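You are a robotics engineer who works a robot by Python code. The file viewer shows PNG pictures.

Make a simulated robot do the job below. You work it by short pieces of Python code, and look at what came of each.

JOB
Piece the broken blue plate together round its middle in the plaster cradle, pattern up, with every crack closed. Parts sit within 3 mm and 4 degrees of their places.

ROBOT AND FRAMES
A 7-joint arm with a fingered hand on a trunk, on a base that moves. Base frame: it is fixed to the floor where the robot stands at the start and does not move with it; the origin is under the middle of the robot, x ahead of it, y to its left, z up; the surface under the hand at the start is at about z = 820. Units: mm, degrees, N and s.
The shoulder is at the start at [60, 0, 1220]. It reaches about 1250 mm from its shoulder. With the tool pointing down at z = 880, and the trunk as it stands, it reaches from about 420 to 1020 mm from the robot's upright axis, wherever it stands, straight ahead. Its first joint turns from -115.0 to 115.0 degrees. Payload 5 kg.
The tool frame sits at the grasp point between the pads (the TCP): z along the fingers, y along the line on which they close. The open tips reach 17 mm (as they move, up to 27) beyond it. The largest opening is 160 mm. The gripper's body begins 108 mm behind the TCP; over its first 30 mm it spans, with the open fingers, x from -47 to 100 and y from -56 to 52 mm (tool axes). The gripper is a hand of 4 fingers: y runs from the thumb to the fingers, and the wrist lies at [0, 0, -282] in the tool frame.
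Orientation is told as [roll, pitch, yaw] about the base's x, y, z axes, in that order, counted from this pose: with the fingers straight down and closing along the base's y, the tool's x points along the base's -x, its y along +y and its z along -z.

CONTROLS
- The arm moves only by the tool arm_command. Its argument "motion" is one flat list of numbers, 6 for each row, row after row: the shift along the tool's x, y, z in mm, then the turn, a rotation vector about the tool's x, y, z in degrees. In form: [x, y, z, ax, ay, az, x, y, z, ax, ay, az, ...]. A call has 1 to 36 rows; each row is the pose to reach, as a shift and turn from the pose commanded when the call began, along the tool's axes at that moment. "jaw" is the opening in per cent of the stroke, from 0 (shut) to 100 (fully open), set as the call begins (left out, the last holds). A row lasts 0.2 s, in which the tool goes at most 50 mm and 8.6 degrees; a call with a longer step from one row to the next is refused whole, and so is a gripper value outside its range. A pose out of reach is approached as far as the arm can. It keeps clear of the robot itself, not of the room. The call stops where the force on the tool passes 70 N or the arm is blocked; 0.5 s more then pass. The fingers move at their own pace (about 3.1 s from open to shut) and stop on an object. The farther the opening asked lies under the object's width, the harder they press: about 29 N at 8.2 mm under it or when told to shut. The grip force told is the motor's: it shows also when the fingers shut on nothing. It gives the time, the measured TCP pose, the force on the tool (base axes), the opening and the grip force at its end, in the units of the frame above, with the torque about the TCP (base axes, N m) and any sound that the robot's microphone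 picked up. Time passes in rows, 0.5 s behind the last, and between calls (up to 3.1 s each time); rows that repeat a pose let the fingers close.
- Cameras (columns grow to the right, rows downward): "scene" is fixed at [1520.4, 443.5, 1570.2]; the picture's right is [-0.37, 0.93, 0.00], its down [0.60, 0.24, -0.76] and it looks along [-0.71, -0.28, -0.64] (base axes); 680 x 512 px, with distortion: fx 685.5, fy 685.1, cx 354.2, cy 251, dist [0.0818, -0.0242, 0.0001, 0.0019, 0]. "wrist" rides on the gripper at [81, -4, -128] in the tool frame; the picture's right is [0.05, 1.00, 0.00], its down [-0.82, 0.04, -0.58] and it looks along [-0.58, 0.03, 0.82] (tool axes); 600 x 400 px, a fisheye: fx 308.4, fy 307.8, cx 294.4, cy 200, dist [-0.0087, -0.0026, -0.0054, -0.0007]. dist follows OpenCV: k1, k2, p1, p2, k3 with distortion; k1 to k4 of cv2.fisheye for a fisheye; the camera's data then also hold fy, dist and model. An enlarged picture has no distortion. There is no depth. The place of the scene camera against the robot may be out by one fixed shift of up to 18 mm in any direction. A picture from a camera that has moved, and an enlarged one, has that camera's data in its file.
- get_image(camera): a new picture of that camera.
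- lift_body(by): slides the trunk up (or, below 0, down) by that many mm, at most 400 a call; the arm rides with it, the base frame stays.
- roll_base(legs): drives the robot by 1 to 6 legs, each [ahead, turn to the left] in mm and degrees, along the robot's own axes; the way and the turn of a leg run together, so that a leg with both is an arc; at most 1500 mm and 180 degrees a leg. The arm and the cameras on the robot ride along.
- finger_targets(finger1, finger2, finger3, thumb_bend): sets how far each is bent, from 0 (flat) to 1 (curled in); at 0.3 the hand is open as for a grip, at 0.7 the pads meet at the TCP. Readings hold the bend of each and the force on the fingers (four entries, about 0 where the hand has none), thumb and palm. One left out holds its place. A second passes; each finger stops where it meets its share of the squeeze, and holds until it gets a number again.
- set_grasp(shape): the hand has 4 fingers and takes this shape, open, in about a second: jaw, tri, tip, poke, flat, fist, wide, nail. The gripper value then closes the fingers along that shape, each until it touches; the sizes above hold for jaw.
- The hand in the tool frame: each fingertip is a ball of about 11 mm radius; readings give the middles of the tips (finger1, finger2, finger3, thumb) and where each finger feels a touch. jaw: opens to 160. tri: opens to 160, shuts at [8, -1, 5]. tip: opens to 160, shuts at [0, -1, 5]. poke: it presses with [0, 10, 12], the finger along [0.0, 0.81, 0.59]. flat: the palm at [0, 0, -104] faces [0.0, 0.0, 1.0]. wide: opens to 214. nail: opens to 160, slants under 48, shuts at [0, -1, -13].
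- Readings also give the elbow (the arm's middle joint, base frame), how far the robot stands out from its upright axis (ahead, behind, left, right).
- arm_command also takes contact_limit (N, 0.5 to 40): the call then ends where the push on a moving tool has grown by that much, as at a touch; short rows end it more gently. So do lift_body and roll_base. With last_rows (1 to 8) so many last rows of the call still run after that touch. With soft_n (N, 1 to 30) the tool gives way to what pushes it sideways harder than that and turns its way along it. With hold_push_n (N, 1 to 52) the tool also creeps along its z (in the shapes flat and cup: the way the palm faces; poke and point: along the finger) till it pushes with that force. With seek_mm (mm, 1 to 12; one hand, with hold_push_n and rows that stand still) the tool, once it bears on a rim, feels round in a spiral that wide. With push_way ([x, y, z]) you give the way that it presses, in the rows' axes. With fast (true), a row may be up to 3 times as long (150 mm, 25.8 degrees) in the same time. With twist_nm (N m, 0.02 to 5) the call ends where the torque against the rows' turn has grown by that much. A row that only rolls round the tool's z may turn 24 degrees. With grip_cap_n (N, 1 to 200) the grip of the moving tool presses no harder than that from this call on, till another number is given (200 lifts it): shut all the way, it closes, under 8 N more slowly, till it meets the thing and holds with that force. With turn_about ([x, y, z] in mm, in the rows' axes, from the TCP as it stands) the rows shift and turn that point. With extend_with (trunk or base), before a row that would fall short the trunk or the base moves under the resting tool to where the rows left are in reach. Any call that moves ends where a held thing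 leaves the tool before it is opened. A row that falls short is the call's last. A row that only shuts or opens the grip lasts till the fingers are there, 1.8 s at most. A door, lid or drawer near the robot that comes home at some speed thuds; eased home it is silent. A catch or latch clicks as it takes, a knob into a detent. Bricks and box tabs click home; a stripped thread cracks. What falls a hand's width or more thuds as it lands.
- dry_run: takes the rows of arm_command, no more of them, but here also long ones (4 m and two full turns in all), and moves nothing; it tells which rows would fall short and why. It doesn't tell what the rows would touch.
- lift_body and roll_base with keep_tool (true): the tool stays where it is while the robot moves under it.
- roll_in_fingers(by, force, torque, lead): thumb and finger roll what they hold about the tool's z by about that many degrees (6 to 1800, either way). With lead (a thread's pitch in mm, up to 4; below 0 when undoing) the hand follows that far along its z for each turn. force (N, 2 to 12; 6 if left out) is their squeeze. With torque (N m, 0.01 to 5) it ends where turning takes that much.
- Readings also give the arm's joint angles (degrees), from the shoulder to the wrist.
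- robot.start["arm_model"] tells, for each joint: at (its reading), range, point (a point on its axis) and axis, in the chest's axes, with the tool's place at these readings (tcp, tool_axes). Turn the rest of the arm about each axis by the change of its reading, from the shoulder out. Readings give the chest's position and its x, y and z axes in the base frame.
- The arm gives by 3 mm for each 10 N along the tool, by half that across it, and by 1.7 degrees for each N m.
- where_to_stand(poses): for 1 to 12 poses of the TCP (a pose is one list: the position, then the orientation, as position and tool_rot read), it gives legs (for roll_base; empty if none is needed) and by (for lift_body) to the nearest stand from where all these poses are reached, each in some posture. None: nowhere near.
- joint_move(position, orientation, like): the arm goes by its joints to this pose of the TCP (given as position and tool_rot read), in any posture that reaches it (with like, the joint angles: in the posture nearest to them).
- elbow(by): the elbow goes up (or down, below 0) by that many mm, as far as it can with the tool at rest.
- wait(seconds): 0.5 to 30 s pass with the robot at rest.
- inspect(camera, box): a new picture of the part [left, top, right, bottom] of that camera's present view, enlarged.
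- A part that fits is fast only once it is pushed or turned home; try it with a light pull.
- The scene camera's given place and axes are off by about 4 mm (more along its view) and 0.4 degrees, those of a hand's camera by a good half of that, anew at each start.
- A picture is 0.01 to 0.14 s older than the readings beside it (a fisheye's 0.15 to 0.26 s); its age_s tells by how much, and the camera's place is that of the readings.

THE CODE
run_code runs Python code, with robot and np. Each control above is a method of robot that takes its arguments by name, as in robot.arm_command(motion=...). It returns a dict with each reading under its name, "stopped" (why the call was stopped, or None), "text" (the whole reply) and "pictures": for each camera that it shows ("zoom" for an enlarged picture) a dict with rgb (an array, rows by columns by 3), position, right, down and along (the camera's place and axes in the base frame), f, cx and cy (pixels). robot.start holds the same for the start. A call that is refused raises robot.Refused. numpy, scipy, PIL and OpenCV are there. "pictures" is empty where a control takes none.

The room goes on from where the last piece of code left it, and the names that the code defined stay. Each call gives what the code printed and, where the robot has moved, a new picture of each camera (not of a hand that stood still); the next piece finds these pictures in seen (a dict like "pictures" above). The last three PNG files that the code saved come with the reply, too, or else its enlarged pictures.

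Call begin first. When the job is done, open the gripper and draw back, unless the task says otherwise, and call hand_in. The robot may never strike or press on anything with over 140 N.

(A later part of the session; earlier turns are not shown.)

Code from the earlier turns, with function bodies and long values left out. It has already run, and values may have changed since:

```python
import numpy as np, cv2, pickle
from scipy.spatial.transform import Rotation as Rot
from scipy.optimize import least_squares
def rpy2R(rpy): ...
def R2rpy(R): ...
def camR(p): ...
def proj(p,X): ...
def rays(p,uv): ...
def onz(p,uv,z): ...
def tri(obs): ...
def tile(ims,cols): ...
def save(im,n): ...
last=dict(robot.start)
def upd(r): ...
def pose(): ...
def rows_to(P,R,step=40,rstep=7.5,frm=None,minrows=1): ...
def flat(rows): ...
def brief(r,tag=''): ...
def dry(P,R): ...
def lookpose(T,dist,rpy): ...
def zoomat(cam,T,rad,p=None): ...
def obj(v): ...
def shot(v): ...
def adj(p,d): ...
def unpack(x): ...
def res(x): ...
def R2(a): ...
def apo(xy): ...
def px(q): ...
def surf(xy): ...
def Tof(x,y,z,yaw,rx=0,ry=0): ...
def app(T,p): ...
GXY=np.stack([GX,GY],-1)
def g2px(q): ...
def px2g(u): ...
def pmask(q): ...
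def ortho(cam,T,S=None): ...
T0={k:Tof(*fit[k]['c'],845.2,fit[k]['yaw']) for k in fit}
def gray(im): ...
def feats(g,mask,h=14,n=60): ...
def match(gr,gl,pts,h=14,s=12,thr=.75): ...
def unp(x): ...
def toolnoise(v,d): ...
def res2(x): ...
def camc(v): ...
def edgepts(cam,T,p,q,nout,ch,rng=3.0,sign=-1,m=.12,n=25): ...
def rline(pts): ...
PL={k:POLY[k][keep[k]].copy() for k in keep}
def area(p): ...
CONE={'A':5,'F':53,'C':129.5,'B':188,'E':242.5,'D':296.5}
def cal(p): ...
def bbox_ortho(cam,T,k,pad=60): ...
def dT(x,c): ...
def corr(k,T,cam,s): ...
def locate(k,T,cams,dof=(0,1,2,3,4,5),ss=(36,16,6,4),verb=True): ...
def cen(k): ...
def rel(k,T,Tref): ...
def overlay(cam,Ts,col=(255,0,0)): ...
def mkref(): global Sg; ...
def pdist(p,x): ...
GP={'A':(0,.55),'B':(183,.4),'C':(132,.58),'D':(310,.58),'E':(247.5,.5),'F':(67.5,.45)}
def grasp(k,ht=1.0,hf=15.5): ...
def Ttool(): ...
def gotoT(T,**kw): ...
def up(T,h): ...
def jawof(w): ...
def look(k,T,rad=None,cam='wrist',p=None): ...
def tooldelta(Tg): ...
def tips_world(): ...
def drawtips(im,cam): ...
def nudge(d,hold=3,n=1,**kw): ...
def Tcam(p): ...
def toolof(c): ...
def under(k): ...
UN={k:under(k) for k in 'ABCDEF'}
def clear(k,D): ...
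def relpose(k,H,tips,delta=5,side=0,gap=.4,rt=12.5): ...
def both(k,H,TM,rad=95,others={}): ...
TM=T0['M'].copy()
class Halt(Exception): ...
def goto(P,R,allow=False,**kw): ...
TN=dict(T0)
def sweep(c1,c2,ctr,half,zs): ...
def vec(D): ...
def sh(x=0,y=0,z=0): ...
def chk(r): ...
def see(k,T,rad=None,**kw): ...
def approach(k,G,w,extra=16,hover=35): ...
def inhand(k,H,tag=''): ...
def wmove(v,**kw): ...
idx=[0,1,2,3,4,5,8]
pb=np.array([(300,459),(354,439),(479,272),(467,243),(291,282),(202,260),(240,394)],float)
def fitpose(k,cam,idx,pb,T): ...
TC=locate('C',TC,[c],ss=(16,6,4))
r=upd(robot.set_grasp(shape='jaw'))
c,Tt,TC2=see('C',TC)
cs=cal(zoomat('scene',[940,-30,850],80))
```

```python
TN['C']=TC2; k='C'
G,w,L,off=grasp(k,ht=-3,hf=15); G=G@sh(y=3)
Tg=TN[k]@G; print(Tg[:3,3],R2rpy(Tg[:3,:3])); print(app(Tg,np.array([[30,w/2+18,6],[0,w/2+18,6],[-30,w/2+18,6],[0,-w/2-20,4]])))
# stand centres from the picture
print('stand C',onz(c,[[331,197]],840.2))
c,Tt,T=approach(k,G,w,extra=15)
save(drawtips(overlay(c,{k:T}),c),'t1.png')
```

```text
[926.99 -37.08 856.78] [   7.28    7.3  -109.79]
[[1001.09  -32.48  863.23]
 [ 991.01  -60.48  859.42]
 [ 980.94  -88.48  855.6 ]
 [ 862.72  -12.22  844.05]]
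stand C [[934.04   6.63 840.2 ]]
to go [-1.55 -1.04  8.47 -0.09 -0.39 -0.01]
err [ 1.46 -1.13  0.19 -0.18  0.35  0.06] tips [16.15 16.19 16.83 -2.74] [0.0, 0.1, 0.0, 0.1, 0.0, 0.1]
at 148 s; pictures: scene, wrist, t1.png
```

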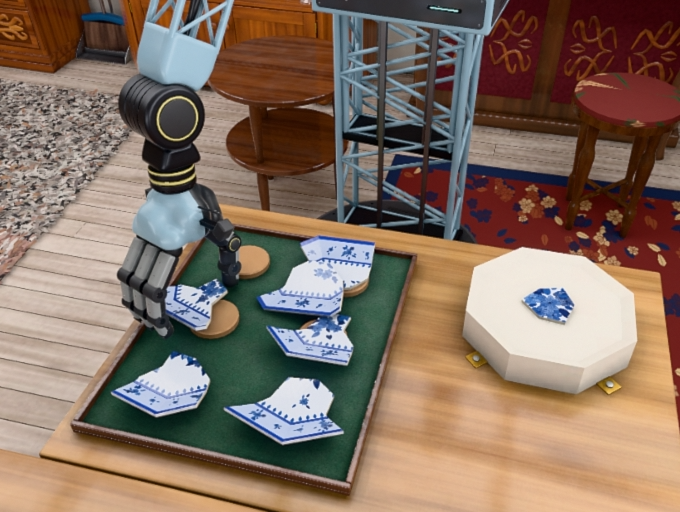

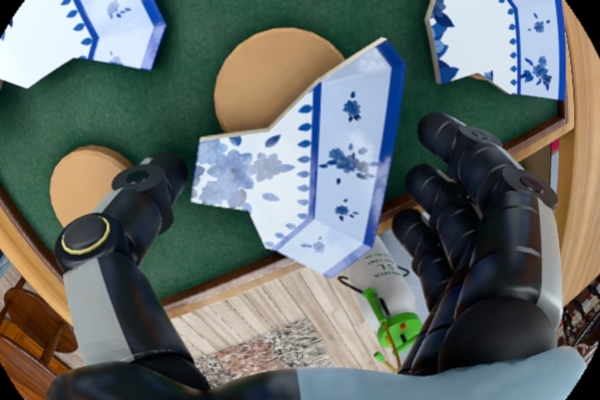

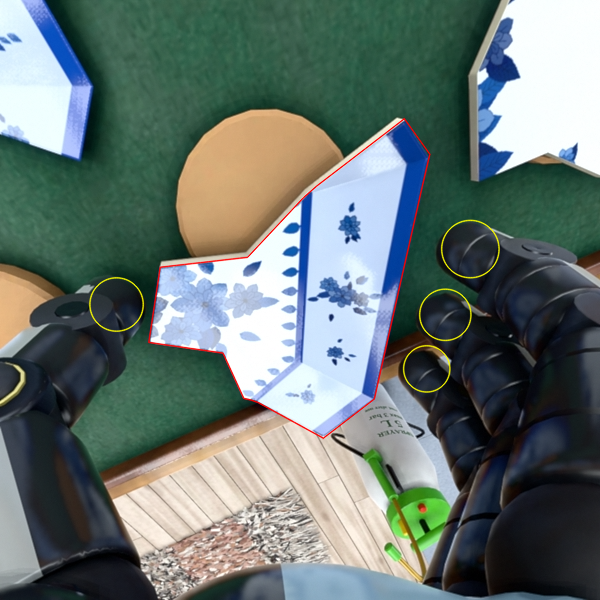

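```python
def inhand(k,H,tag=''):
    c,Tt,T=see(k,Ttool()@H,ss=(20,6,4)); Hn=np.linalg.inv(Tt)@T
    th=app(np.linalg.inv(H),[0,-52,5]); fi=app(np.linalg.inv(H),[0,45,5])
    tp=app(np.linalg.inv(Hn),np.array(last['fingertips']))
    print(tag,'t',last['time'],'d_thumb',app(Hn,th)-[0,-52,5],'d_fing',app(Hn,fi)-[0,45,5],'roll',vec(Hn@np.linalg.inv(H))[4].round(2),'h',tp[:,2].round(1),'ff',last['finger forces'][:5],'w',last['gripper_width'],'ty',last['fingertips'][3][1:])
    return c,Hn
wmove([0,0,-1]); c,Tt,T=see(k,T,ss=(8,4)); H=np.linalg.inv(Tt)@T
r=nudge(np.zeros(6),hold=12,jaw=jawof(w-25),grip_cap_n=7); brief(r); print(r.get('touch'))
c,H1=inhand(k,H,'closed')
chk(wmove([0,0,4],n=3,hold=1)); c,H=inhand(k,H1,'lifted')
Tend=T0['C'].copy(); Tend[:3,3]+=[-10,5,5]
def part(Ta,Tb,f):
    T=np.eye(4); T[:3,3]=Ta[:3,3]+f*(Tb[:3,3]-Ta[:3,3]); T[:3,:3]=Ta[:3,:3]@Rot.from_rotvec(f*Rot.from_matrix(Ta[:3,:3].T@Tb[:3,:3]).as_rotvec()).as_matrix(); return T
Ta=Ttool(); Tb=Tend@np.linalg.inv(H)
for f in (.25,.5,.75,1):
    gotoT(up(part(Ta,Tb,f),3*np.sin(f*np.pi)),step=3,rstep=1.5,hold=0,quiet=True); c,H=inhand(k,H1,f'move {f}')
    if app(np.linalg.inv(H),np.array(last['fingertips']))[3,2]>0: break
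print(last['touch'])
save(c['rgb'][::2,::2],'t1.png')
```

```text
pos [928.7, -37.1, 855.1] rot [7.0, 7.0, -109.7] F [0.7, -0.4, -0.6] w 91.9 gf 6.6 ff [2.5, 2.2, 3.0, 0.1, 7.1, 0.0]  
[[29.9, 45.1, 4.6], [-0.5, 46.2, 5.5], [-30.8, 46.4, 5.2], [-2.6, -52.9, 6.4]]
closed t 152.2 d_thumb [-1.81  1.08  0.7 ] d_fing [-2.52  1.07 -0.49] roll -1.44 h [13.3 11.4 12.1 -2.7] ff [2.5, 2.2, 3.0, 0.1, 7.1] w 91.9 ty [-62.8, 4.0]
lifted t 153.4 d_thumb [-0.05 -0.08  0.07] d_fing [-0.03 -0.08  0.06] roll 0.18 h [13.2 11.5 12.2 -2.6] ff [2.5, 2.0, 3.1, 0.0, 7.1] w 91.6 ty [-62.8, 4.0]
move 0.25 t 155.6 d_thumb [-0.1  -0.12  0.04] d_fing [ 0.   -0.12 -0.04] roll 0.24 h [13.1 11.4 12.2 -2.6] ff [2.4, 2.0, 3.1, 0.0, 7.1] w 91.6 ty [-62.8, 4.0]
move 0.5 t 157.0 d_thumb [-0.18 -0.12  0.15] d_fing [-0.07 -0.12  0.12] roll 0.16 h [13.3 11.6 12.3 -2.5] ff [2.4, 2.1, 2.9, 0.1, 7.1] w 91.6 ty [-62.8, 4.0]
move 0.75 t 158.9 d_thumb [-0.17 -0.14  0.14] d_fing [-0.   -0.14 -0.02] roll 0.23 h [13.1 11.4 12.2 -2.5] ff [2.3, 1.9, 3.0, 0.0, 7.0] w 91.6 ty [-62.8, 4.0]
move 1 t 160.3 d_thumb [-0.14 -0.14  0.11] d_fing [ 0.03 -0.14 -0.04] roll 0.25 h [13.1 11.8 12.2 -2.5] ff [2.4, 2.0, 3.0, 0.0, 7.0] w 91.6 ty [-62.8, 4.0]
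[[29.3, 44.0, 5.4], [0.1, 45.8, 4.9], [-31.0, 47.0, 5.0], [-3.5, -52.5, 5.7]]
at 160 s; pictures: scene, wrist, t1.png
```

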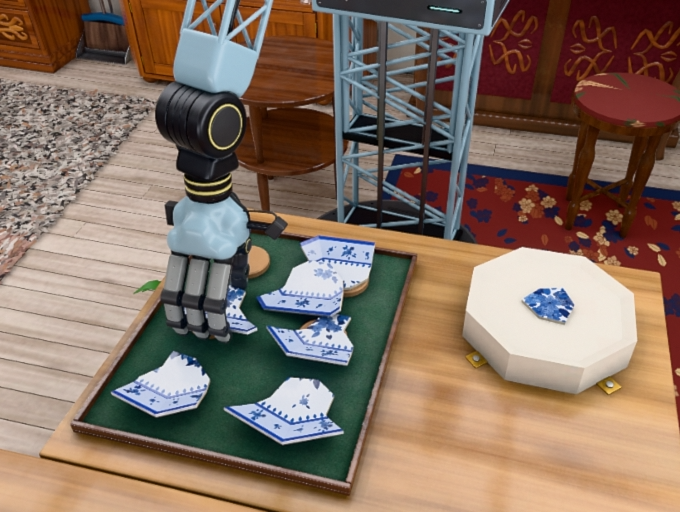

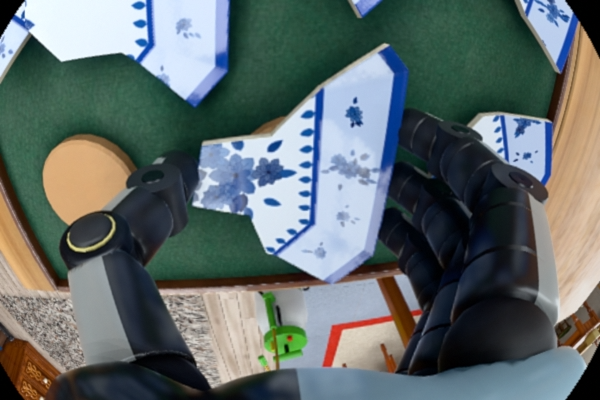

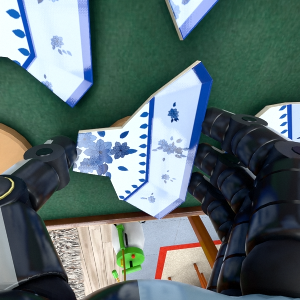

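```python
c,Tt,T=see(k,Ttool()@H); print(app(T,cen(k)))
chk(wmove(np.array([938,6,849.5])-app(T,cen(k)),n=4,hold=1)); c,H1=inhand(k,H,'centred')
def stroke(vs,rots=None):
    Rt=pose()[1]; rows=[list(Rt.T@np.array(v,float))+([0,0,0] if rots is None else list(rots[i])) for i,v in enumerate(vs)]
    return chk(upd(robot.arm_command(motion=flat(rows+[rows[-1]]))))
def slip(H): return np.linalg.norm(app(H,app(np.linalg.inv(H1),[0,-52,5]))-[0,-52,5])+np.linalg.norm(app(H,app(np.linalg.inv(H1),[0,45,5]))-[0,45,5])
tests=[('y 4/row',[[0,4,0],[0,8,0],[0,4,0],[0,0,0]],None),
('y 8/row',[[0,8,0],[0,8,0],[0,0,0]],None),
('rot 1.5/row',[[0,0,0]]*8,[[0,0,a] for a in(1.5,3,1.5,0,-1.5,-3,-1.5,0)]),
('y 8/row rev',[[0,8,0],[0,0,0],[0,-8,0],[0,0,0]],None)]
for nm,vs,ro in tests:
    stroke(vs,ro); c,H=inhand(k,H1,nm); print(last['joint angles'])
    if slip(H)>.8: break
save(c['rgb'][::2,::2],'t1.png')
```

```text
[937.59   3.18 849.84]
centred t 161.7 d_thumb [-0.03 -0.02  0.05] d_fing [-0.03 -0.02  0.07] roll -0.01 h [13.2 11.9 12.2 -2.5] ff [2.4, 2.0, 3.0, 0.1, 7.1] w 91.6 ty [-62.8, 4.0]
y 4/row t 163.1 d_thumb [-0.01 -0.01 -0.01] d_fing [-0.02 -0.01 -0.  ] roll -0.01 h [13.2 11.9 12.2 -2.5] ff [2.3, 1.9, 3.0, 0.0, 7.0] w 91.6 ty [-62.8, 4.0]
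[-6.7, 52.3, -8.9, 94.2, 19.2, 27.0, -20.4]
y 8/row t 164.4 d_thumb [-0.03  0.02 -0.02] d_fing [ 0.01  0.02 -0.08] roll -0.0 h [13.1 11.8 12.1 -2.5] ff [2.4, 2.1, 3.0, 0.1, 7.0] w 91.6 ty [-62.8, 4.0]
[-6.6, 52.3, -8.9, 94.1, 19.1, 27.1, -20.4]
rot 1.5/row t 166.3 d_thumb [-0.02  0.   -0.01] d_fing [ 0.02  0.   -0.07] roll -0.0 h [13.1 11.8 12.2 -2.5] ff [2.4, 2.0, 3.0, 0.0, 7.0] w 91.6 ty [-62.8, 4.0]
[-6.7, 52.4, -9.0, 93.8, 18.9, 27.4, -19.9]
y 8/row rev t 167.7 d_thumb [-0.08 -0.    0.05] d_fing [-0.03 -0.   -0.05] roll -0.01 h [13.1 11.9 12.2 -2.4] ff [2.2, 2.0, 3.0, 0.0, 7.0] w 91.6 ty [-62.8, 4.0]
[-6.6, 52.4, -8.8, 93.9, 18.7, 27.3, -19.9]
at 168 s; pictures: scene, wrist, t1.png
```

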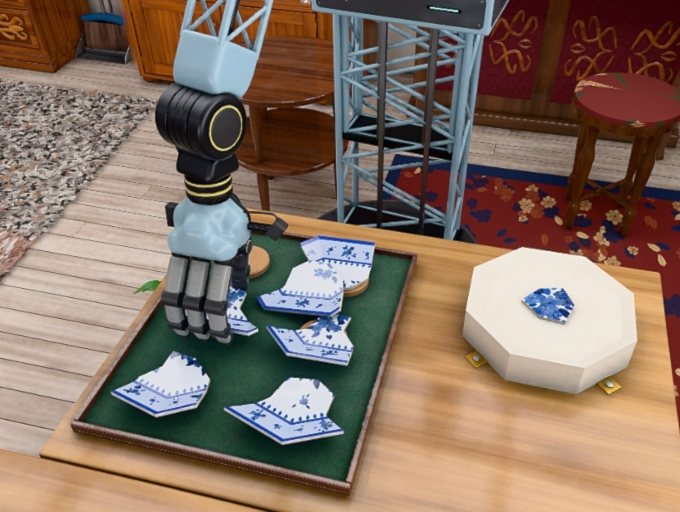

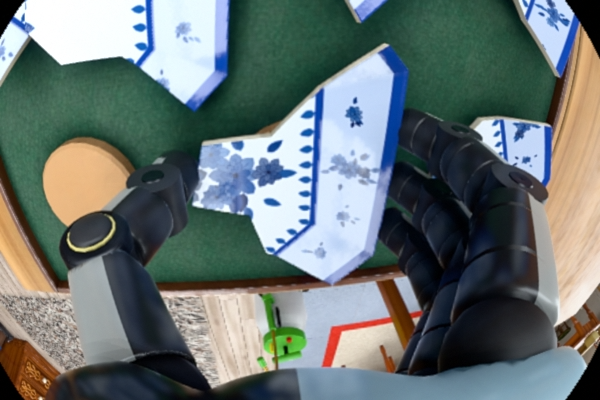

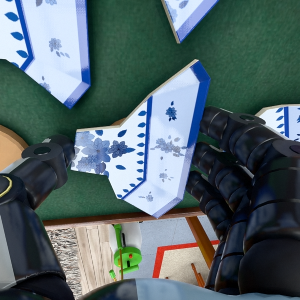

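```python
stroke([[0,5,0],[0,10,0]])
for rep in range(2):
    vs=[[0,-22*np.sin(2*np.pi*i/16)**2,0] for i in range(1,33)]; ro=[[0,0,3*np.sin(2*np.pi*i/16)] for i in range(1,33)]
    stroke(vs,ro); c,H=inhand(k,H1,'long'); print(last['joint angles'],last['touch'])
    if slip(H)>.8: break
save(c['rgb'][::2,::2],'t1.png')
```

```text
long t 175.5 d_thumb [-0.11 -0.03  0.02] d_fing [-0.01 -0.03 -0.08] roll 0.03 h [13.1 11.8 12.2 -2.4] ff [2.2, 2.1, 3.1, 0.0, 6.9] w 91.6 ty [-62.8, 4.0]
[-7.6, 52.3, -9.1, 94.1, 18.9, 26.8, -19.0] [[30.2, 43.8, 4.3], [-0.4, 46.5, 6.2], [-30.4, 46.9, 6.1], [-2.2, -53.0, 5.6]]
long t 182.3 d_thumb [-0.22 -0.06  0.14] d_fing [-0.06 -0.06 -0.03] roll 0.02 h [13.1 11.9 12.2 -2.3] ff [2.2, 2.0, 3.0, 0.0, 7.1] w 91.6 ty [-62.8, 4.0]
[-8.5, 52.4, -10.1, 94.2, 20.2, 26.9, -19.9] [[29.2, 44.6, 5.8], [0.2, 46.1, 5.3], [-30.6, 46.5, 5.4], [-3.0, -53.3, 5.9]]
at 182 s; pictures: scene, wrist, t1.png
```

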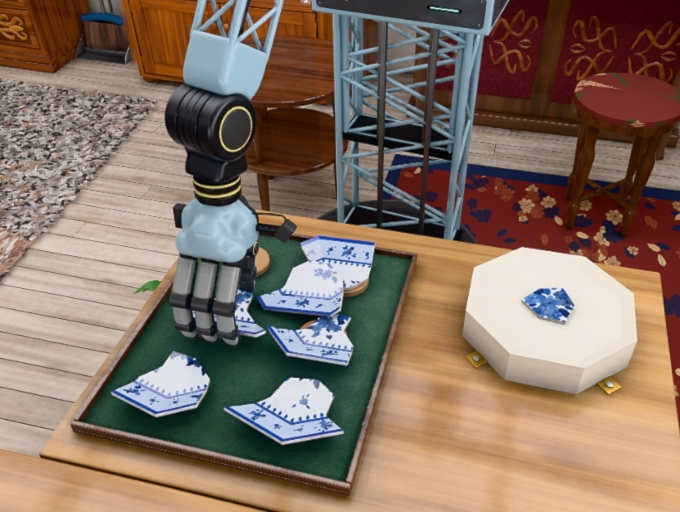

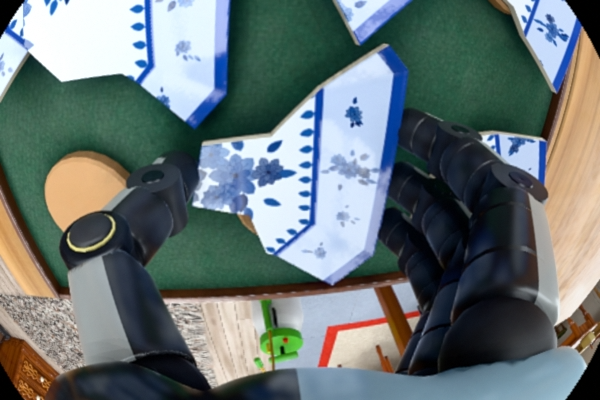

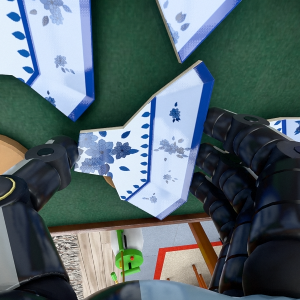

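```python
c,Tt,T=see(k,Ttool()@H); print(app(T,cen(k)))
chk(wmove(np.array([936,6,849.5])-app(T,cen(k)),n=4,hold=1)); c,H1=inhand(k,H,'centred')
tests=[('y 12/24',[[0,12,0],[0,-12,0],[0,0,0]],None),
('x 8/16',[[8,0,0],[-8,0,0],[0,0,0]],None),
('z 10',[[0,0,10],[0,0,10],[0,0,5],[0,0,0]],None),
('rot 6/row',[[0,0,0]]*4,[[0,0,a] for a in(6,0,-6,0)]),
('y 12/24 x3',[[0,12,0],[0,-12,0]]*4+[[0,0,0]],None)]
for nm,vs,ro in tests:
    stroke(vs,ro); c,H=inhand(k,H1,nm)
    if slip(H)>1.0: break
save(c['rgb'][::2,::2],'t1.png')
```

```text
[939.51  16.94 851.14]
centred t 183.5 d_thumb [ 0.02  0.01 -0.  ] d_fing [ 0.03  0.01 -0.02] roll 0.01 h [13.1 11.9 12.2 -2.3] ff [2.3, 2.0, 3.1, 0.1, 6.9] w 91.5 ty [-62.8, 4.0]
y 12/24 t 184.8 d_thumb [-0.01 -0.   -0.01] d_fing [-0.01 -0.    0.01] roll -0.01 h [13.1 11.9 12.2 -2.3] ff [2.3, 2.0, 3.0, 0.1, 6.9] w 91.5 ty [-62.8, 4.0]
x 8/16 t 186.0 d_thumb [-0.01 -0.04  0.01] d_fing [ 0.   -0.04 -0.01] roll 0.0 h [13.1 11.8 12.2 -2.3] ff [2.3, 1.9, 3.0, 0.1, 7.0] w 91.5 ty [-62.8, 4.0]
z 10 t 187.0 d_thumb [-0.05 -0.06 -0.  ] d_fing [-0.02 -0.06 -0.03] roll -0.0 h [13.1 11.8 12.1 -2.3] ff [2.3, 2.0, 3.0, 0.1, 7.0] w 91.5 ty [-62.8, 4.0]
rot 6/row t 188.3 d_thumb [-0.08 -0.06  0.07] d_fing [-0.05 -0.06  0.06] roll -0.01 h [13.2 11.9 12.2 -2.2] ff [2.3, 2.0, 3.1, 0.0, 7.0] w 91.5 ty [-62.8, 4.0]
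y 12/24 x3 t 191.0 d_thumb [-0.07 -0.04  0.07] d_fing [-0.   -0.04 -0.01] roll 0.01 h [13.1 11.8 12.2 -2.2] ff [2.2, 1.9, 3.0, 0.0, 6.9] w 91.5 ty [-62.8, 4.0]
at 191 s; pictures: scene, wrist, t1.png
```

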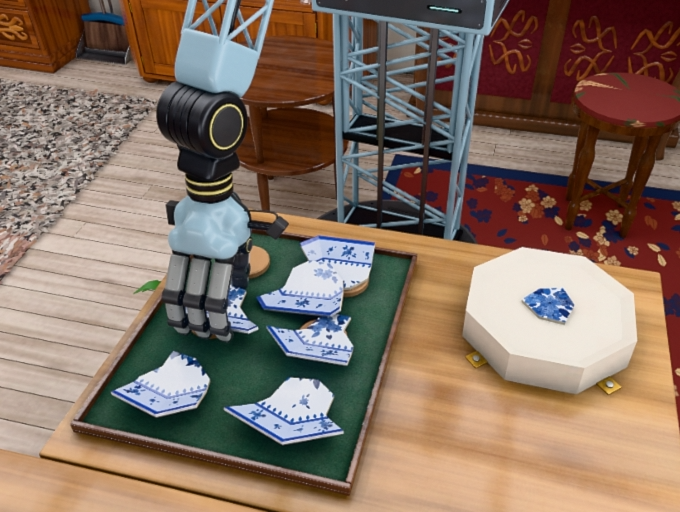

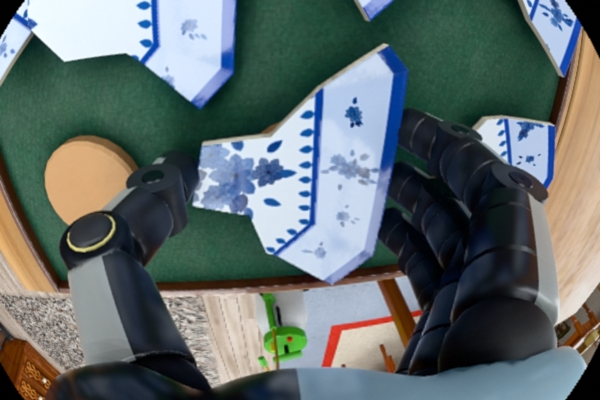

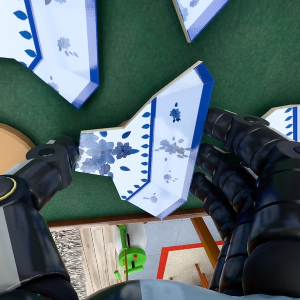

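```python
lib10=r'''
def part(Ta,Tb,f,rv=None):
    T=np.eye(4); T[:3,3]=Ta[:3,3]+f*(Tb[:3,3]-Ta[:3,3]); T[:3,:3]=Ta[:3,:3]@Rot.from_rotvec(f*Rot.from_matrix(Ta[:3,:3].T@Tb[:3,:3]).as_rotvec()).as_matrix(); return T
def obstacles(skip):
    pts=[]
    for kk,T in TN.items():
        if kk==skip: continue
        pts.append(app(T,(UN[kk]+[0,0,5])[::5]) if kk!='M' else app(T,surf(PL['M'])))
    g=GXY[::10,::10].reshape(-1,2); g=g[apo(g)<=112]; pts.append(app(T0['M'],surf(g)-[0,0,5]))
    return np.concatenate(pts)
from scipy.spatial import cKDTree
def pathclear(Ts,k,H):
    ob=obstacles(k); tr=cKDTree(ob[:,:2]); out=[]
    body=np.concatenate([app(H,UN[k][::25]),np.array(last['fingertips'])+[0,0,13]])
    for T in Ts:
        p=app(T,body); m=99
        for q,l in zip(p,tr.query_ball_point(p[:,:2],9)):
            m=min(m,q[2]-(ob[l,2].max() if l else 846 if q[1]<300 else 820))
        out.append(m)
    return np.array(out)
def carry_path(k,H,Tb,dyaw,n,zs):
    Ta=Ttool(); a=np.array(last['tool_rot'],float); b=R2rpy(Tb[:3,:3]); b[2]=a[2]+dyaw+((b[2]-a[2]-dyaw+180)%360-180); Ts=[]
    v=np.minimum(1,np.minimum(np.arange(1,n+1),np.arange(n,0,-1))/3.5); fs=np.cumsum(v)/v.sum()
    for f in fs:
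        T=np.eye(4); T[:3,3]=Ta[:3,3]+f*(Tb[:3,3]-Ta[:3,3]); T[:3,:3]=rpy2R(a+f*(b-a)); Ts.append(T)
    need=np.maximum(0,zs-pathclear(Ts,k,H)); need[-1]=0
    for _ in range(3):
        lift=need.copy()
        for i in range(n): lift[i]=max(need[j]-3*abs(i-j) for j in range(n))
    for T,l in zip(Ts,lift): T[2,3]+=l
    return Ts
def runpath(Ts,hold=2,**kw):
    Ti=np.linalg.inv(Ttool()); rows=[vec(Ti@T) for T in Ts]
    return chk(upd(robot.arm_command(motion=flat(rows+[rows[-1]]*hold),**kw)))
'''
open('lib10.py','w').write(lib10); exec(lib10)
TN['M']=TM
D,tilt=relpose(k,H,np.array(last['fingertips']),delta=6,rt=13.2); print(tilt,rel(k,D,np.eye(4)))
Tg=TM@D@np.linalg.inv(H); print(Tg[:3,3],R2rpy(Tg[:3,:3]))
chk(wmove([0,0,36],n=6,hold=0)); c,H=inhand(k,H1,'up')
Ts=carry_path(k,H,up(Tg,12),133,24,10); print(pathclear(Ts,k,H).round(0)); print([round(T[2,3]) for T in Ts])
Ti=np.linalg.inv(Ttool()); print(robot.dry_run(motion=flat([vec(Ti@T) for T in Ts]))['text'].split('\n')[0])
brief(runpath(Ts)); c,H=inhand(k,H1,'carried')
c,Tt,Tk,Tm=both(k,H,TM,rad=80); print('M',rel('M',Tm,TM)); print('shard vs target',rel(k,Tk,Tm@D))
save(overlay(c,{k:Tk,'M':Tm}),'t1.png')
```

```text
8.6 [ 5.71 -0.01  5.45 -0.38  8.59  0.  ]
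[697.77 510.46 887.81] [-0.42  0.84 48.77]
up t 192.7 d_thumb [-0.1  -0.07  0.09] d_fing [-0.01 -0.07 -0.02] roll 0.05 h [13.1 11.8 12.2 -2.2] ff [2.2, 2.0, 3.0, 0.0, 6.9] w 91.5 ty [-62.8, 4.0]
[23. 23. 21. 20. 20. 24. 21. 17. 15. 24. 30. 30. 10. 10. 10. 10. 10. 10. 11. 12. 10. 14. 12. 10.]
[894, 895, 895, 895, 895, 896, 896, 896, 896, 897, 897, 897, 899, 899, 900, 899, 898, 901, 899, 900, 903, 900, 900, 900]
every row is in reach
 pos [696.7, 509.3, 900.4] rot [-0.2, 0.6, 48.7] F [-0.3, -0.2, -2.6] w 91.5 gf 7.5 ff [2.3, 1.8, 3.0, 0.1, 6.8, 0.1]  
carried t 198.7 d_thumb [-0.28  0.    0.18] d_fing [-0.08 -0.   -0.02] roll 0.1 h [13.  11.8 12.2 -2.1] ff [2.3, 1.8, 3.0, 0.1, 6.8] w 91.5 ty [-62.8, 4.0]
  loc C n [137] med px 0.03
  loc M n [58] med px 0.05
M [ 1.35 -0.16 -1.64  0.    0.   -0.  ]
shard vs target [-0.33  2.83 12.81 -0.02 -0.32  0.12]
at 199 s; pictures: scene, wrist, t1.png
```

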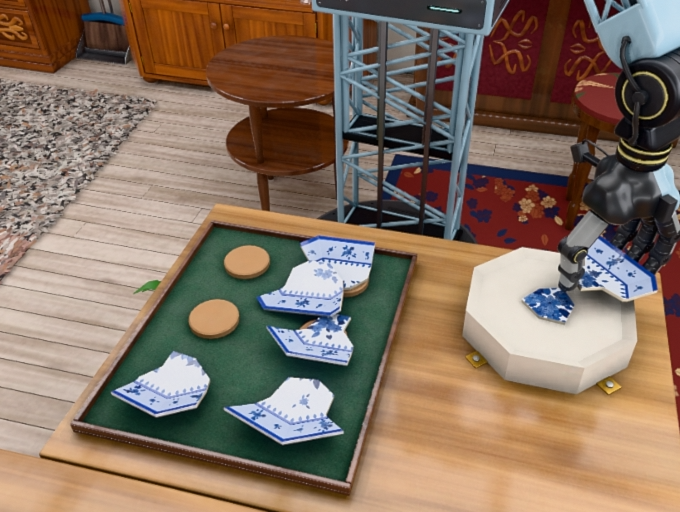

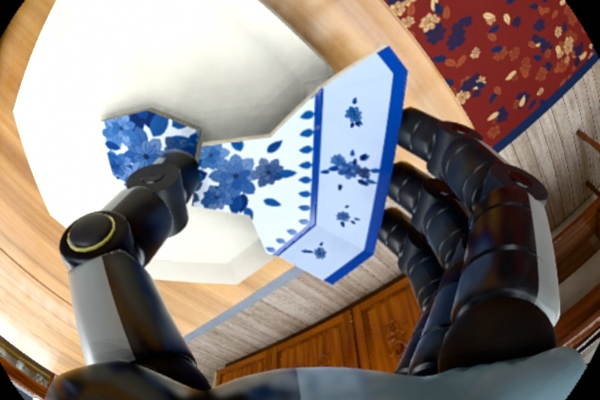

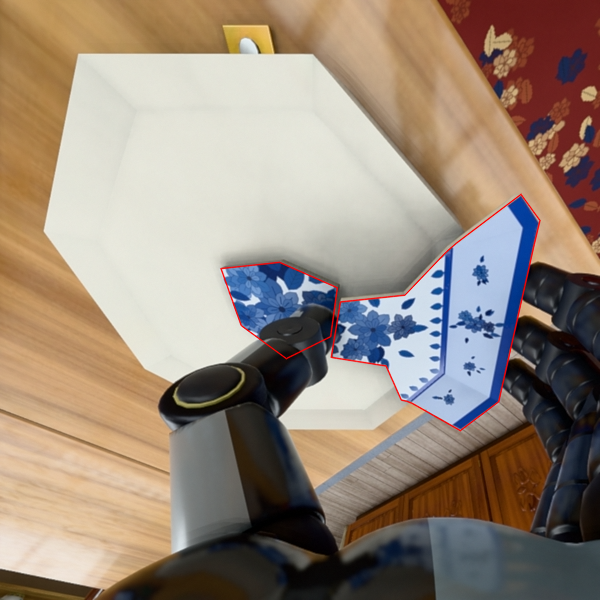

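```python
lib11=r'''
def both(k,H,TM,rad=70):
    Tk=Ttool()@H; c=cal(zoomat('wrist',.55*app(Tk,cen(k))+.45*TM[:3,3],rad)); Tt=toolof(c)
    Tk=locate(k,Tt@H,[c],ss=(12,6,4),verb=False); Tm=locate('M',TM,[c],dof=(0,1,2,5),ss=(24,8,4),verb=False)
    return c,Tt,Tk,Tm
def servo_down(k,H,D,hs=(5,2,.5,0)):
    for h in hs:
        c,Tt,Tk,Tm=both(k,H,TM); H=np.linalg.inv(Tt)@Tk
        d=vec(np.linalg.inv(Tt)@up(Tm@D,h)@np.linalg.inv(H))
        r=chk(nudge(d,n=max(1,int(np.linalg.norm(d[:3])/2)),hold=4))
        c,Tt,Tk,Tm=both(k,H,TM); Dn=np.linalg.inv(Tm)@Tk; th=app(np.linalg.inv(Tm)@Tt,last['fingertips'][3])
        print(h,'err',rel(k,Tk,Tm@D),'crest gap',clear(k,Dn).round(1),'thumb z',th[2].round(1),'F',r['mean force'],r['finger forces'][:5])
        if r['mean force'][2]>.3: break
    return c,Tt,Tk,Tm,np.linalg.inv(Tt)@Tk
'''
open('lib11.py','w').write(lib11); exec(lib11)
c,Tt,Tk,Tm,H=servo_down(k,H,D)
cs=cal(zoomat('scene',app(Tk,cen(k))*.7+.3*TM[:3,3],65))
save(tile([overlay(c,{k:Tk,'M':Tm}),cs['rgb']],2),'t1.png')
```

```text
5 err [-2.17 -0.9   4.32  0.21  0.28  0.12] crest gap 5.2 thumb z 18.6 F [0.01, -0.06, -0.97] [2.2, 1.9, 3.0, 0.0, 6.8]
2 err [-1.12 -0.55  2.27 -0.36 -0.06  0.01] crest gap 3.1 thumb z 16.0 F [-0.24, 0.07, -1.07] [2.2, 1.8, 2.9, 0.0, 6.8]
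0.5 err [ 0.01  0.37 -0.15  0.2  -0.16 -0.47] crest gap 0.2 thumb z 13.4 F [-0.07, -0.19, -1.1] [2.2, 2.0, 3.0, 0.1, 6.9]
0 err [ 0.05  0.24  0.47  0.14 -0.19  0.04] crest gap 0.7 thumb z 13.9 F [-0.07, -0.15, -1.32] [2.2, 1.9, 3.0, 0.1, 6.8]
at 204 s; pictures: scene, wrist, t1.png
```

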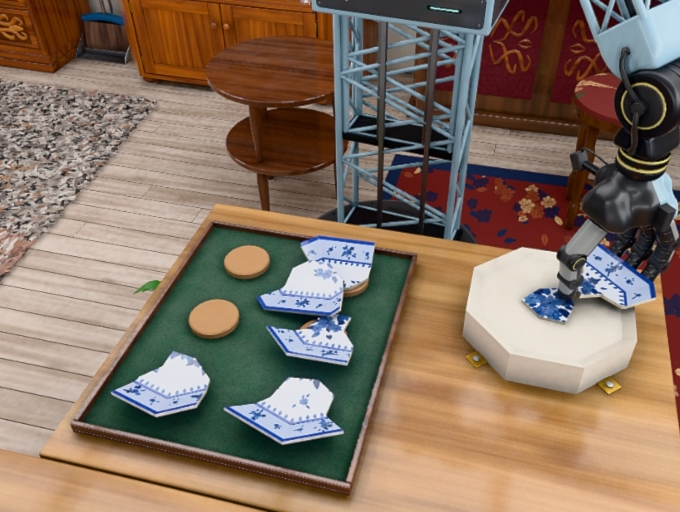

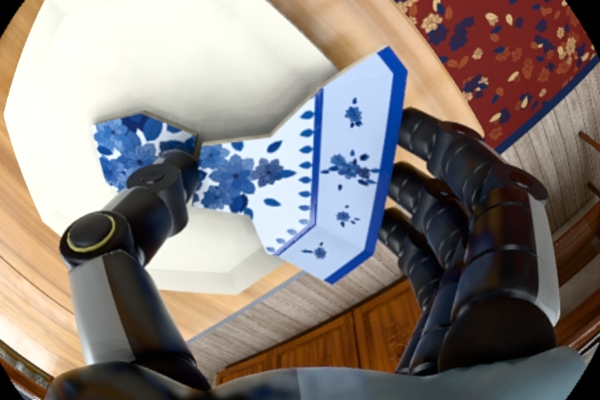

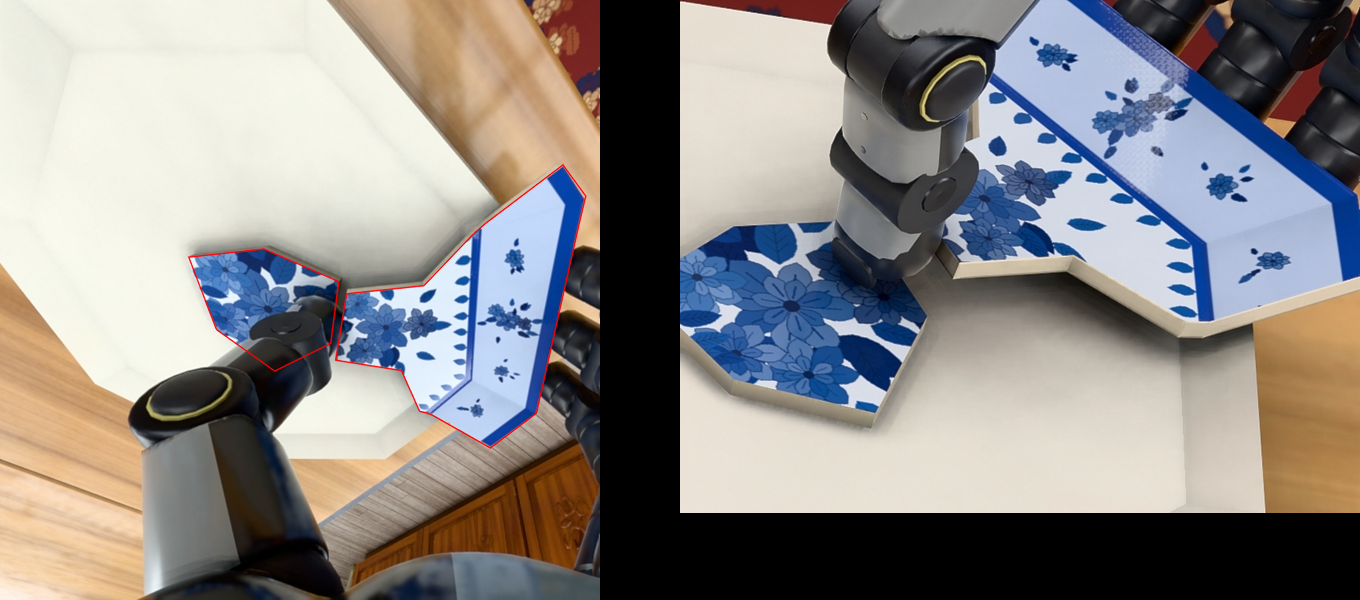

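```python
lib12=r'''
def seat(k,H,nmax=6):
    for i in range(nmax):
        th=np.array(last['fingertips'][3]); Dd=dT(np.r_[0,0,0,-.45,0,0],th)   # lowers the finger side
        if app(Dd,[0,55,6])[2]<6: Dd=dT(np.r_[0,0,0,.45,0,0],th)
        r=chk(nudge(vec(Dd),hold=6))
        c,Tt,Tk,Tm=both(k,H,TM); Dn=np.linalg.inv(Tm)@Tk; thz=app(np.linalg.inv(Tm)@Tt,last['fingertips'][3])[2]
        print('seat',rel(k,Tk,Tm),'crest gap',clear(k,Dn).round(1),'thumb z',thz.round(1),'F',r['mean force'],r['finger forces'][:5])
        if r['mean force'][2]>-.45: break
    return c,Tt,Tk,Tm
def release(k,w,Tk,extra=12):
    r=nudge(np.zeros(6),hold=6,jaw=jawof(w+extra)); brief(r,'open'); print([l for l in r['text'].split('\n') if 'sound' in l or 'heard' in l])
    return r
def state(ks,cam='scene',rad=150,show=True):
    cs=cal(zoomat(cam,TM[:3,3],rad)); Tm=locate('M',TM,[cs],dof=(0,1,2,5),ss=(24,8,4),verb=False); out={}
    if Tm is None: Tm=TM
    print('M vs start',rel('M',Tm,TM))
    for kk in ks:
        T=locate(kk,TN[kk],[cs],verb=False)
        if T is not None: out[kk]=T; print(kk,rel(kk,T,Tm))
    return cs,Tm,out
'''
open('lib12.py','w').write(lib12); exec(lib12)
c,Tt,Tk,Tm=seat(k,H)
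release(k,w,Tk)
c=cal(zoomat('wrist',.55*app(Tk,cen(k))+.45*TM[:3,3],70))
a=np.radians(CONE[k]); Tguess=Tm@Tof(4*np.cos(a),4*np.sin(a),1,0)
T=locate(k,Tguess,[c]); Tm=locate('M',Tm,[c],dof=(0,1,2,5)); print(rel(k,T,Tm))
cs=cal(zoomat('scene',app(Tk,cen(k))*.7+.3*TM[:3,3],65))
save(tile([overlay(c,{k:T,'M':Tm}),cs['rgb']],2),'t1.png')
```

```text
seat [ 6.37  0.26  5.52 -0.69  8.86  0.05] crest gap 0.2 thumb z 14.0 F [0.34, -0.55, 0.13] [2.2, 1.8, 2.8, 0.0, 7.3]
open pos [698.2, 511.7, 888.8] rot [-1.0, 0.7, 48.8] F [0.2, -0.4, 1.3] w 111.2 gf 0.2 ff [0.1, 0.0, 0.0, 0.0, 0.1, 0.0]  
[]
  loc C n [137] med px 0.02
  loc M n [47] med px 0.07
[-0.3   0.24  0.24 -0.05 -0.04  0.58]
at 208 s; pictures: scene, wrist, t1.png
```

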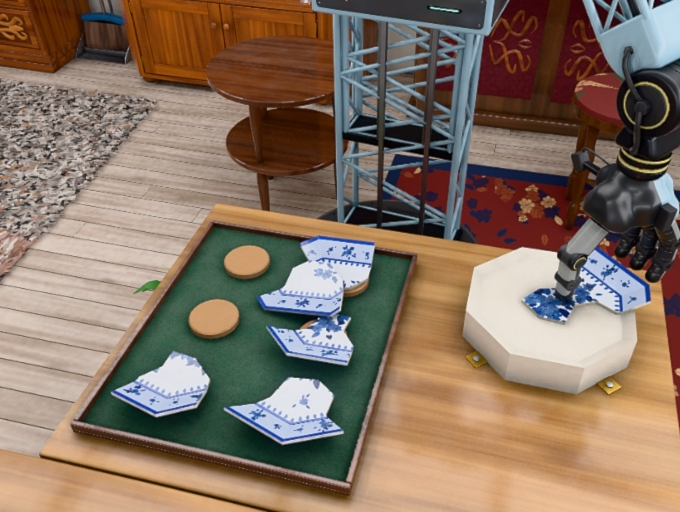

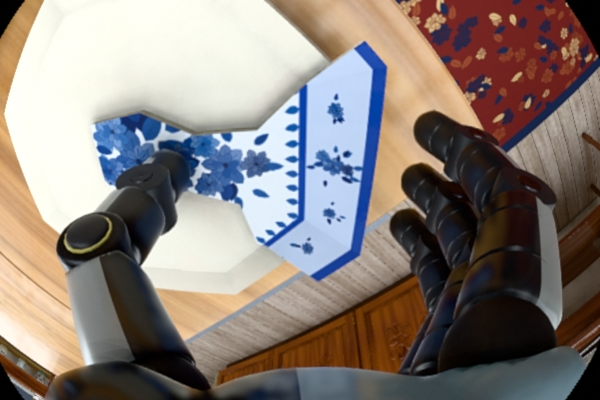

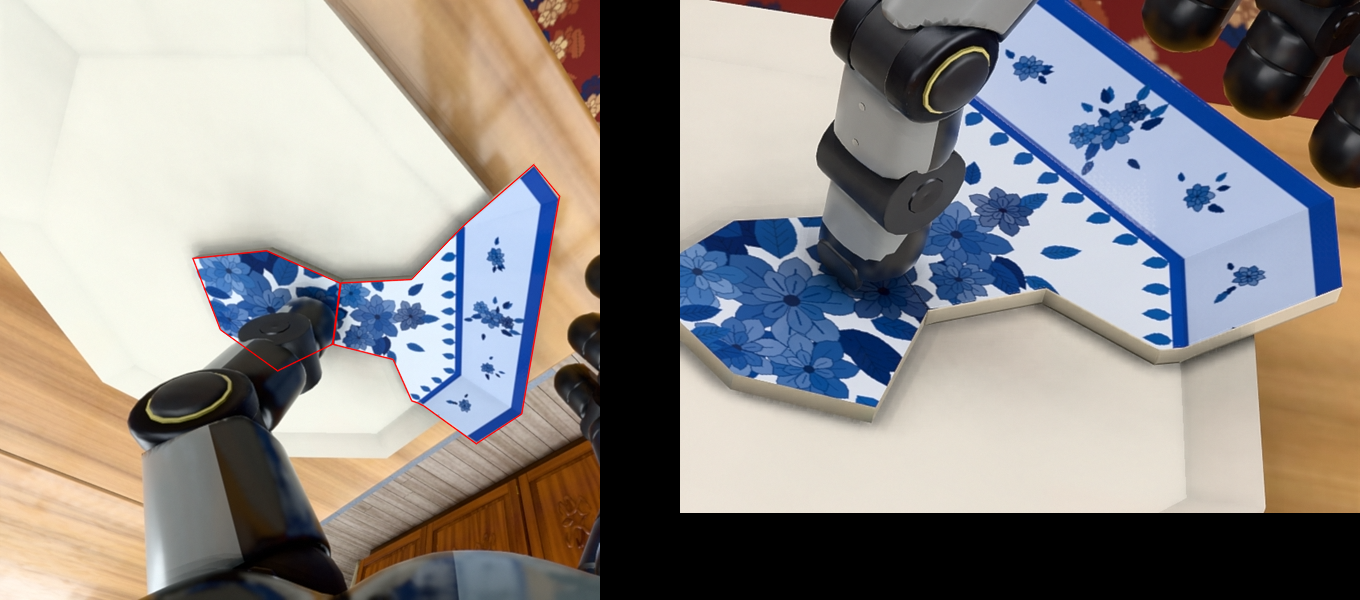

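```python
TN['C']=T
chk(wmove([0,0,12],n=4,hold=0)); gotoT(up(Ttool(),70),quiet=True)
cs,Tm,out=state('C',rad=120); TN.update(out)
Tm0=locate('M',TM,[camc('Ms')],dof=(0,1,2,5),verb=False); print('M at start by scene cam',rel('M',Tm0,TM))
for kk in 'ABDEF':
    cs_=look(kk,TN[kk],cam='scene'); T=locate(kk,TN[kk],[cs_],verb=False); print(kk,rel(kk,T,TN[kk])); TN[kk]=T
save(cs['rgb'],'t1.png')
```

```text
M vs start [ 0.35 -0.18  0.45  0.    0.    0.01]
C [-0.27  0.2  -0.19 -0.04  0.06  0.53]
M at start by scene cam [ 0.43 -0.05  0.4   0.    0.    0.04]
A [ 0.17 -0.   -0.02  0.02 -0.14 -0.17]
B [-0.1  -0.05  0.02 -0.11 -0.05 -0.07]
D [0.09 0.09 0.01 0.01 0.   0.  ]
E [-0.44 -0.32 -0.58 -0.02 -0.14 -0.02]
F [ 0.19  0.1   0.31  0.06 -0.06  0.01]
at 210 s; pictures: scene, wrist, t1.png
```

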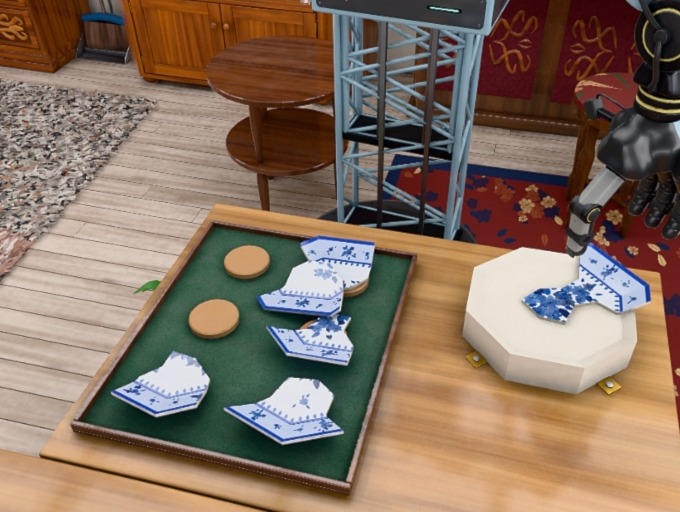

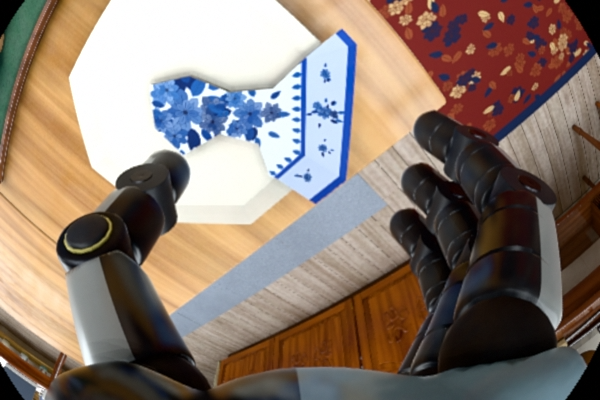

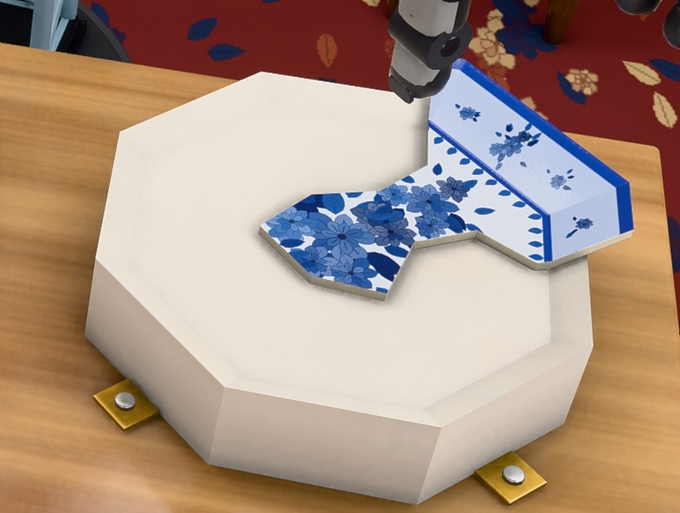

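```python
k='A'; TA=TN['A']
GP['A']=(-12,.33)
G,w,L,off=grasp('A',ht=-3,hf=19.3); print(w,L)
def toolrot(G,ax,deg,about): 
    x=np.zeros(6); x[3+ax]=deg; return G@dT(x,np.asarray(about,float))
D2=L[1]; wA=np.hypot(L[1],22.3)-24
# rebuild for finger 2 as the reference finger
ang,t=GP['A']; a,b=PL['A'][[5,6]]; pt=a+t*(b-a); n=np.array([.996,-.092]); th=np.r_[pt-13*n,-3]
u=np.array([np.cos(np.radians(ang)),np.sin(np.radians(ang))]); f2=np.r_[th[:2]+L[1]*u,19.3]
Dd=np.linalg.norm(f2-th); rho=np.arctan2(22.3,L[1])+np.arcsin(2/Dd)
y=np.r_[u*np.cos(rho),np.sin(rho)]; z=np.r_[u*np.sin(rho),-np.cos(rho)]
G=np.eye(4); G[:3,:3]=np.stack([np.cross(y,z),y,z],1); G[:3,3]=th-G[:3,:3]@[0,-Dd/2-1,4]; w=Dd-24
for dg in (-12,-9,-6,6,9,12):
    Gx=toolrot(G,1,dg,[0,0,5])@sh(y=2); tp=np.array([[30,w/2+11+6,6],[0,w/2+17,6],[-30,123.5,-15],[0,-w/2-19,4]]); W=app(TA@Gx,tp)
    print(dg,R2rpy((TA@Gx)[:3,:3]),'z',W[:,2],'h',app(Gx,tp)[:,2])
    if abs(dg)==9:
        print(W)
        for kk in 'ABD':
            Sx=app(TN[kk],np.concatenate([UN[kk]+[0,0,5],UN[kk]])); print(kk,[np.linalg.norm(Sx-p,axis=1).min().round(1) for p in W])
```

```text
108.29304592457075 [117.60000000000298, 124.00000000000261, 130.40000000000225]
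-12 [ -8.66  -6.21 -96.24] z [835.37 838.62 854.19 861.25] h [14.74 20.87 57.83 -3.79]
-9 [ -8.63  -3.24 -96.7 ] z [836.92 838.61 852.73 861.25] h [16.25 20.86 56.5  -3.78]
[[911.93 124.73 836.92]
 [908.44  94.98 838.61]
 [962.66  59.17 852.73]
 [773.39 112.13 861.25]]
A [np.float64(25.6), np.float64(18.9), np.float64(73.1), np.float64(16.8)]
B [np.float64(82.3), np.float64(87.4), np.float64(151.6), np.float64(15.7)]
D [np.float64(11.6), np.float64(30.5), np.float64(37.4), np.float64(111.2)]
-6 [ -8.61  -0.28 -97.15] z [838.47 838.61 851.21 861.26] h [17.77 20.85 55.11 -3.78]
6 [ -8.79  11.59 -98.97] z [844.66 838.63 844.63 861.23] h [23.93 20.85 48.96 -3.78]
9 [ -8.9   14.55 -99.44] z [846.18 838.64 842.88 861.22] h [25.46 20.86 47.29 -3.78]
[[913.24 123.94 846.18]
 [908.48  95.29 838.64]
 [960.52  54.11 842.88]
 [773.34 111.82 861.22]]
A [np.float64(25.3), np.float64(19.0), np.float64(69.1), np.float64(16.8)]
B [np.float64(83.6), np.float64(87.3), np.float64(151.5), np.float64(15.6)]
D [np.float64(10.4), np.float64(30.3), np.float64(43.3), np.float64(111.4)]
12 [ -9.04  17.51 -99.93] z [847.69 838.66 841.1  861.21] h [26.99 20.87 45.59 -3.79]
at 210 s; pictures: none, as the robot has not moved
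```

```python
def graspA(ang,t,ht,hf,pit):
    GP['A']=(ang,t); _,_,L,_=grasp('A',ht=ht,hf=hf)
    a,b=PL['A'][[5,6]]; pt=a+t*(b-a); n=np.array([.996,-.092]); th=np.r_[pt-13*n,ht]
    u=np.array([np.cos(np.radians(ang)),np.sin(np.radians(ang))]); f2=np.r_[th[:2]+L[1]*u,hf]
    Dd=np.linalg.norm(f2-th); rho=np.arctan2(hf-ht,L[1])+np.arcsin(2/Dd)
    y=np.r_[u*np.cos(rho),np.sin(rho)]; z=np.r_[u*np.sin(rho),-np.cos(rho)]
    G=np.eye(4); G[:3,:3]=np.stack([np.cross(y,z),y,z],1); G[:3,3]=th-G[:3,:3]@[0,-Dd/2-1,4]
    return toolrot(G,1,pit,[0,0,5]),Dd-24,L
G,w,L=graspA(-10.3,.33,-3.2,21.6,-6); G=G@sh(y=-1); print(w,L)
tp=np.array([[30,w/2+11+5,6],[0,w/2+16,6],[-30,123.5,-15],[0,-w/2-18,4]]); W=app(TA@G,tp); print(W,app(G,tp))
for kk in 'ABD':
    Sx=app(TN[kk],np.concatenate([UN[kk]+[0,0,5],UN[kk]])); print(kk,[np.linalg.norm(Sx-p,axis=1).min().round(1) for p in W])
gotoT(up(TA@G,110),quiet=True)
upd(robot.set_grasp(shape='tri')); r=nudge(np.zeros(6),hold=6,jaw=jawof(w+11.5)); print(r['fingertips'])
gotoT(up(TA@G,30),step=15,hold=3,quiet=True)
c,Tt,T=see(k,TA); print(rel(k,T,TA)); d=vec(np.linalg.inv(Tt)@up(T@G,10)); chk(nudge(d,n=5,contact_limit=3))
c,Tt,T=see(k,T); print(vec(np.linalg.inv(Tt)@up(T@G,10))); print(app(TA@np.linalg.inv(T)@Tt,np.array(last['fingertips'])))
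save(drawtips(overlay(c,{k:T}),c),'t1.png')
```

```text
101.76935238761732 [117.80000000000297, 123.30000000000265, 128.80000000000234]
[[908.06 128.85 842.22]
 [905.09  98.99 842.07]
 [960.65  63.26 855.6 ]
 [771.31 112.2  861.23]] [[150.62  17.99  19.4 ]
 [144.63 -11.24  22.46]
 [189.08 -47.41  57.98]
 [ 13.73  12.76  -4.48]]
A [np.float64(20.9), np.float64(15.7), np.float64(72.0), np.float64(18.7)]
B [np.float64(77.9), np.float64(82.7), np.float64(148.3), np.float64(15.6)]
D [np.float64(11.6), np.float64(30.4), np.float64(32.5), np.float64(113.1)]
[[29.7, 67.5, 6.9], [0.3, 66.6, 6.5], [-30.6, 124.4, -13.8], [0.0, -69.9, 4.2]]
[ 1.14  1.31  0.11  0.07 -0.12  0.03]
[-0.35  0.49  1.05 -0.12 -0.24  0.11]
[[908.15 129.05 852.34]
 [904.45  99.87 852.58]
 [961.07  63.16 864.99]
 [769.97 112.55 872.41]]
at 223 s; pictures: scene, wrist, t1.png
```

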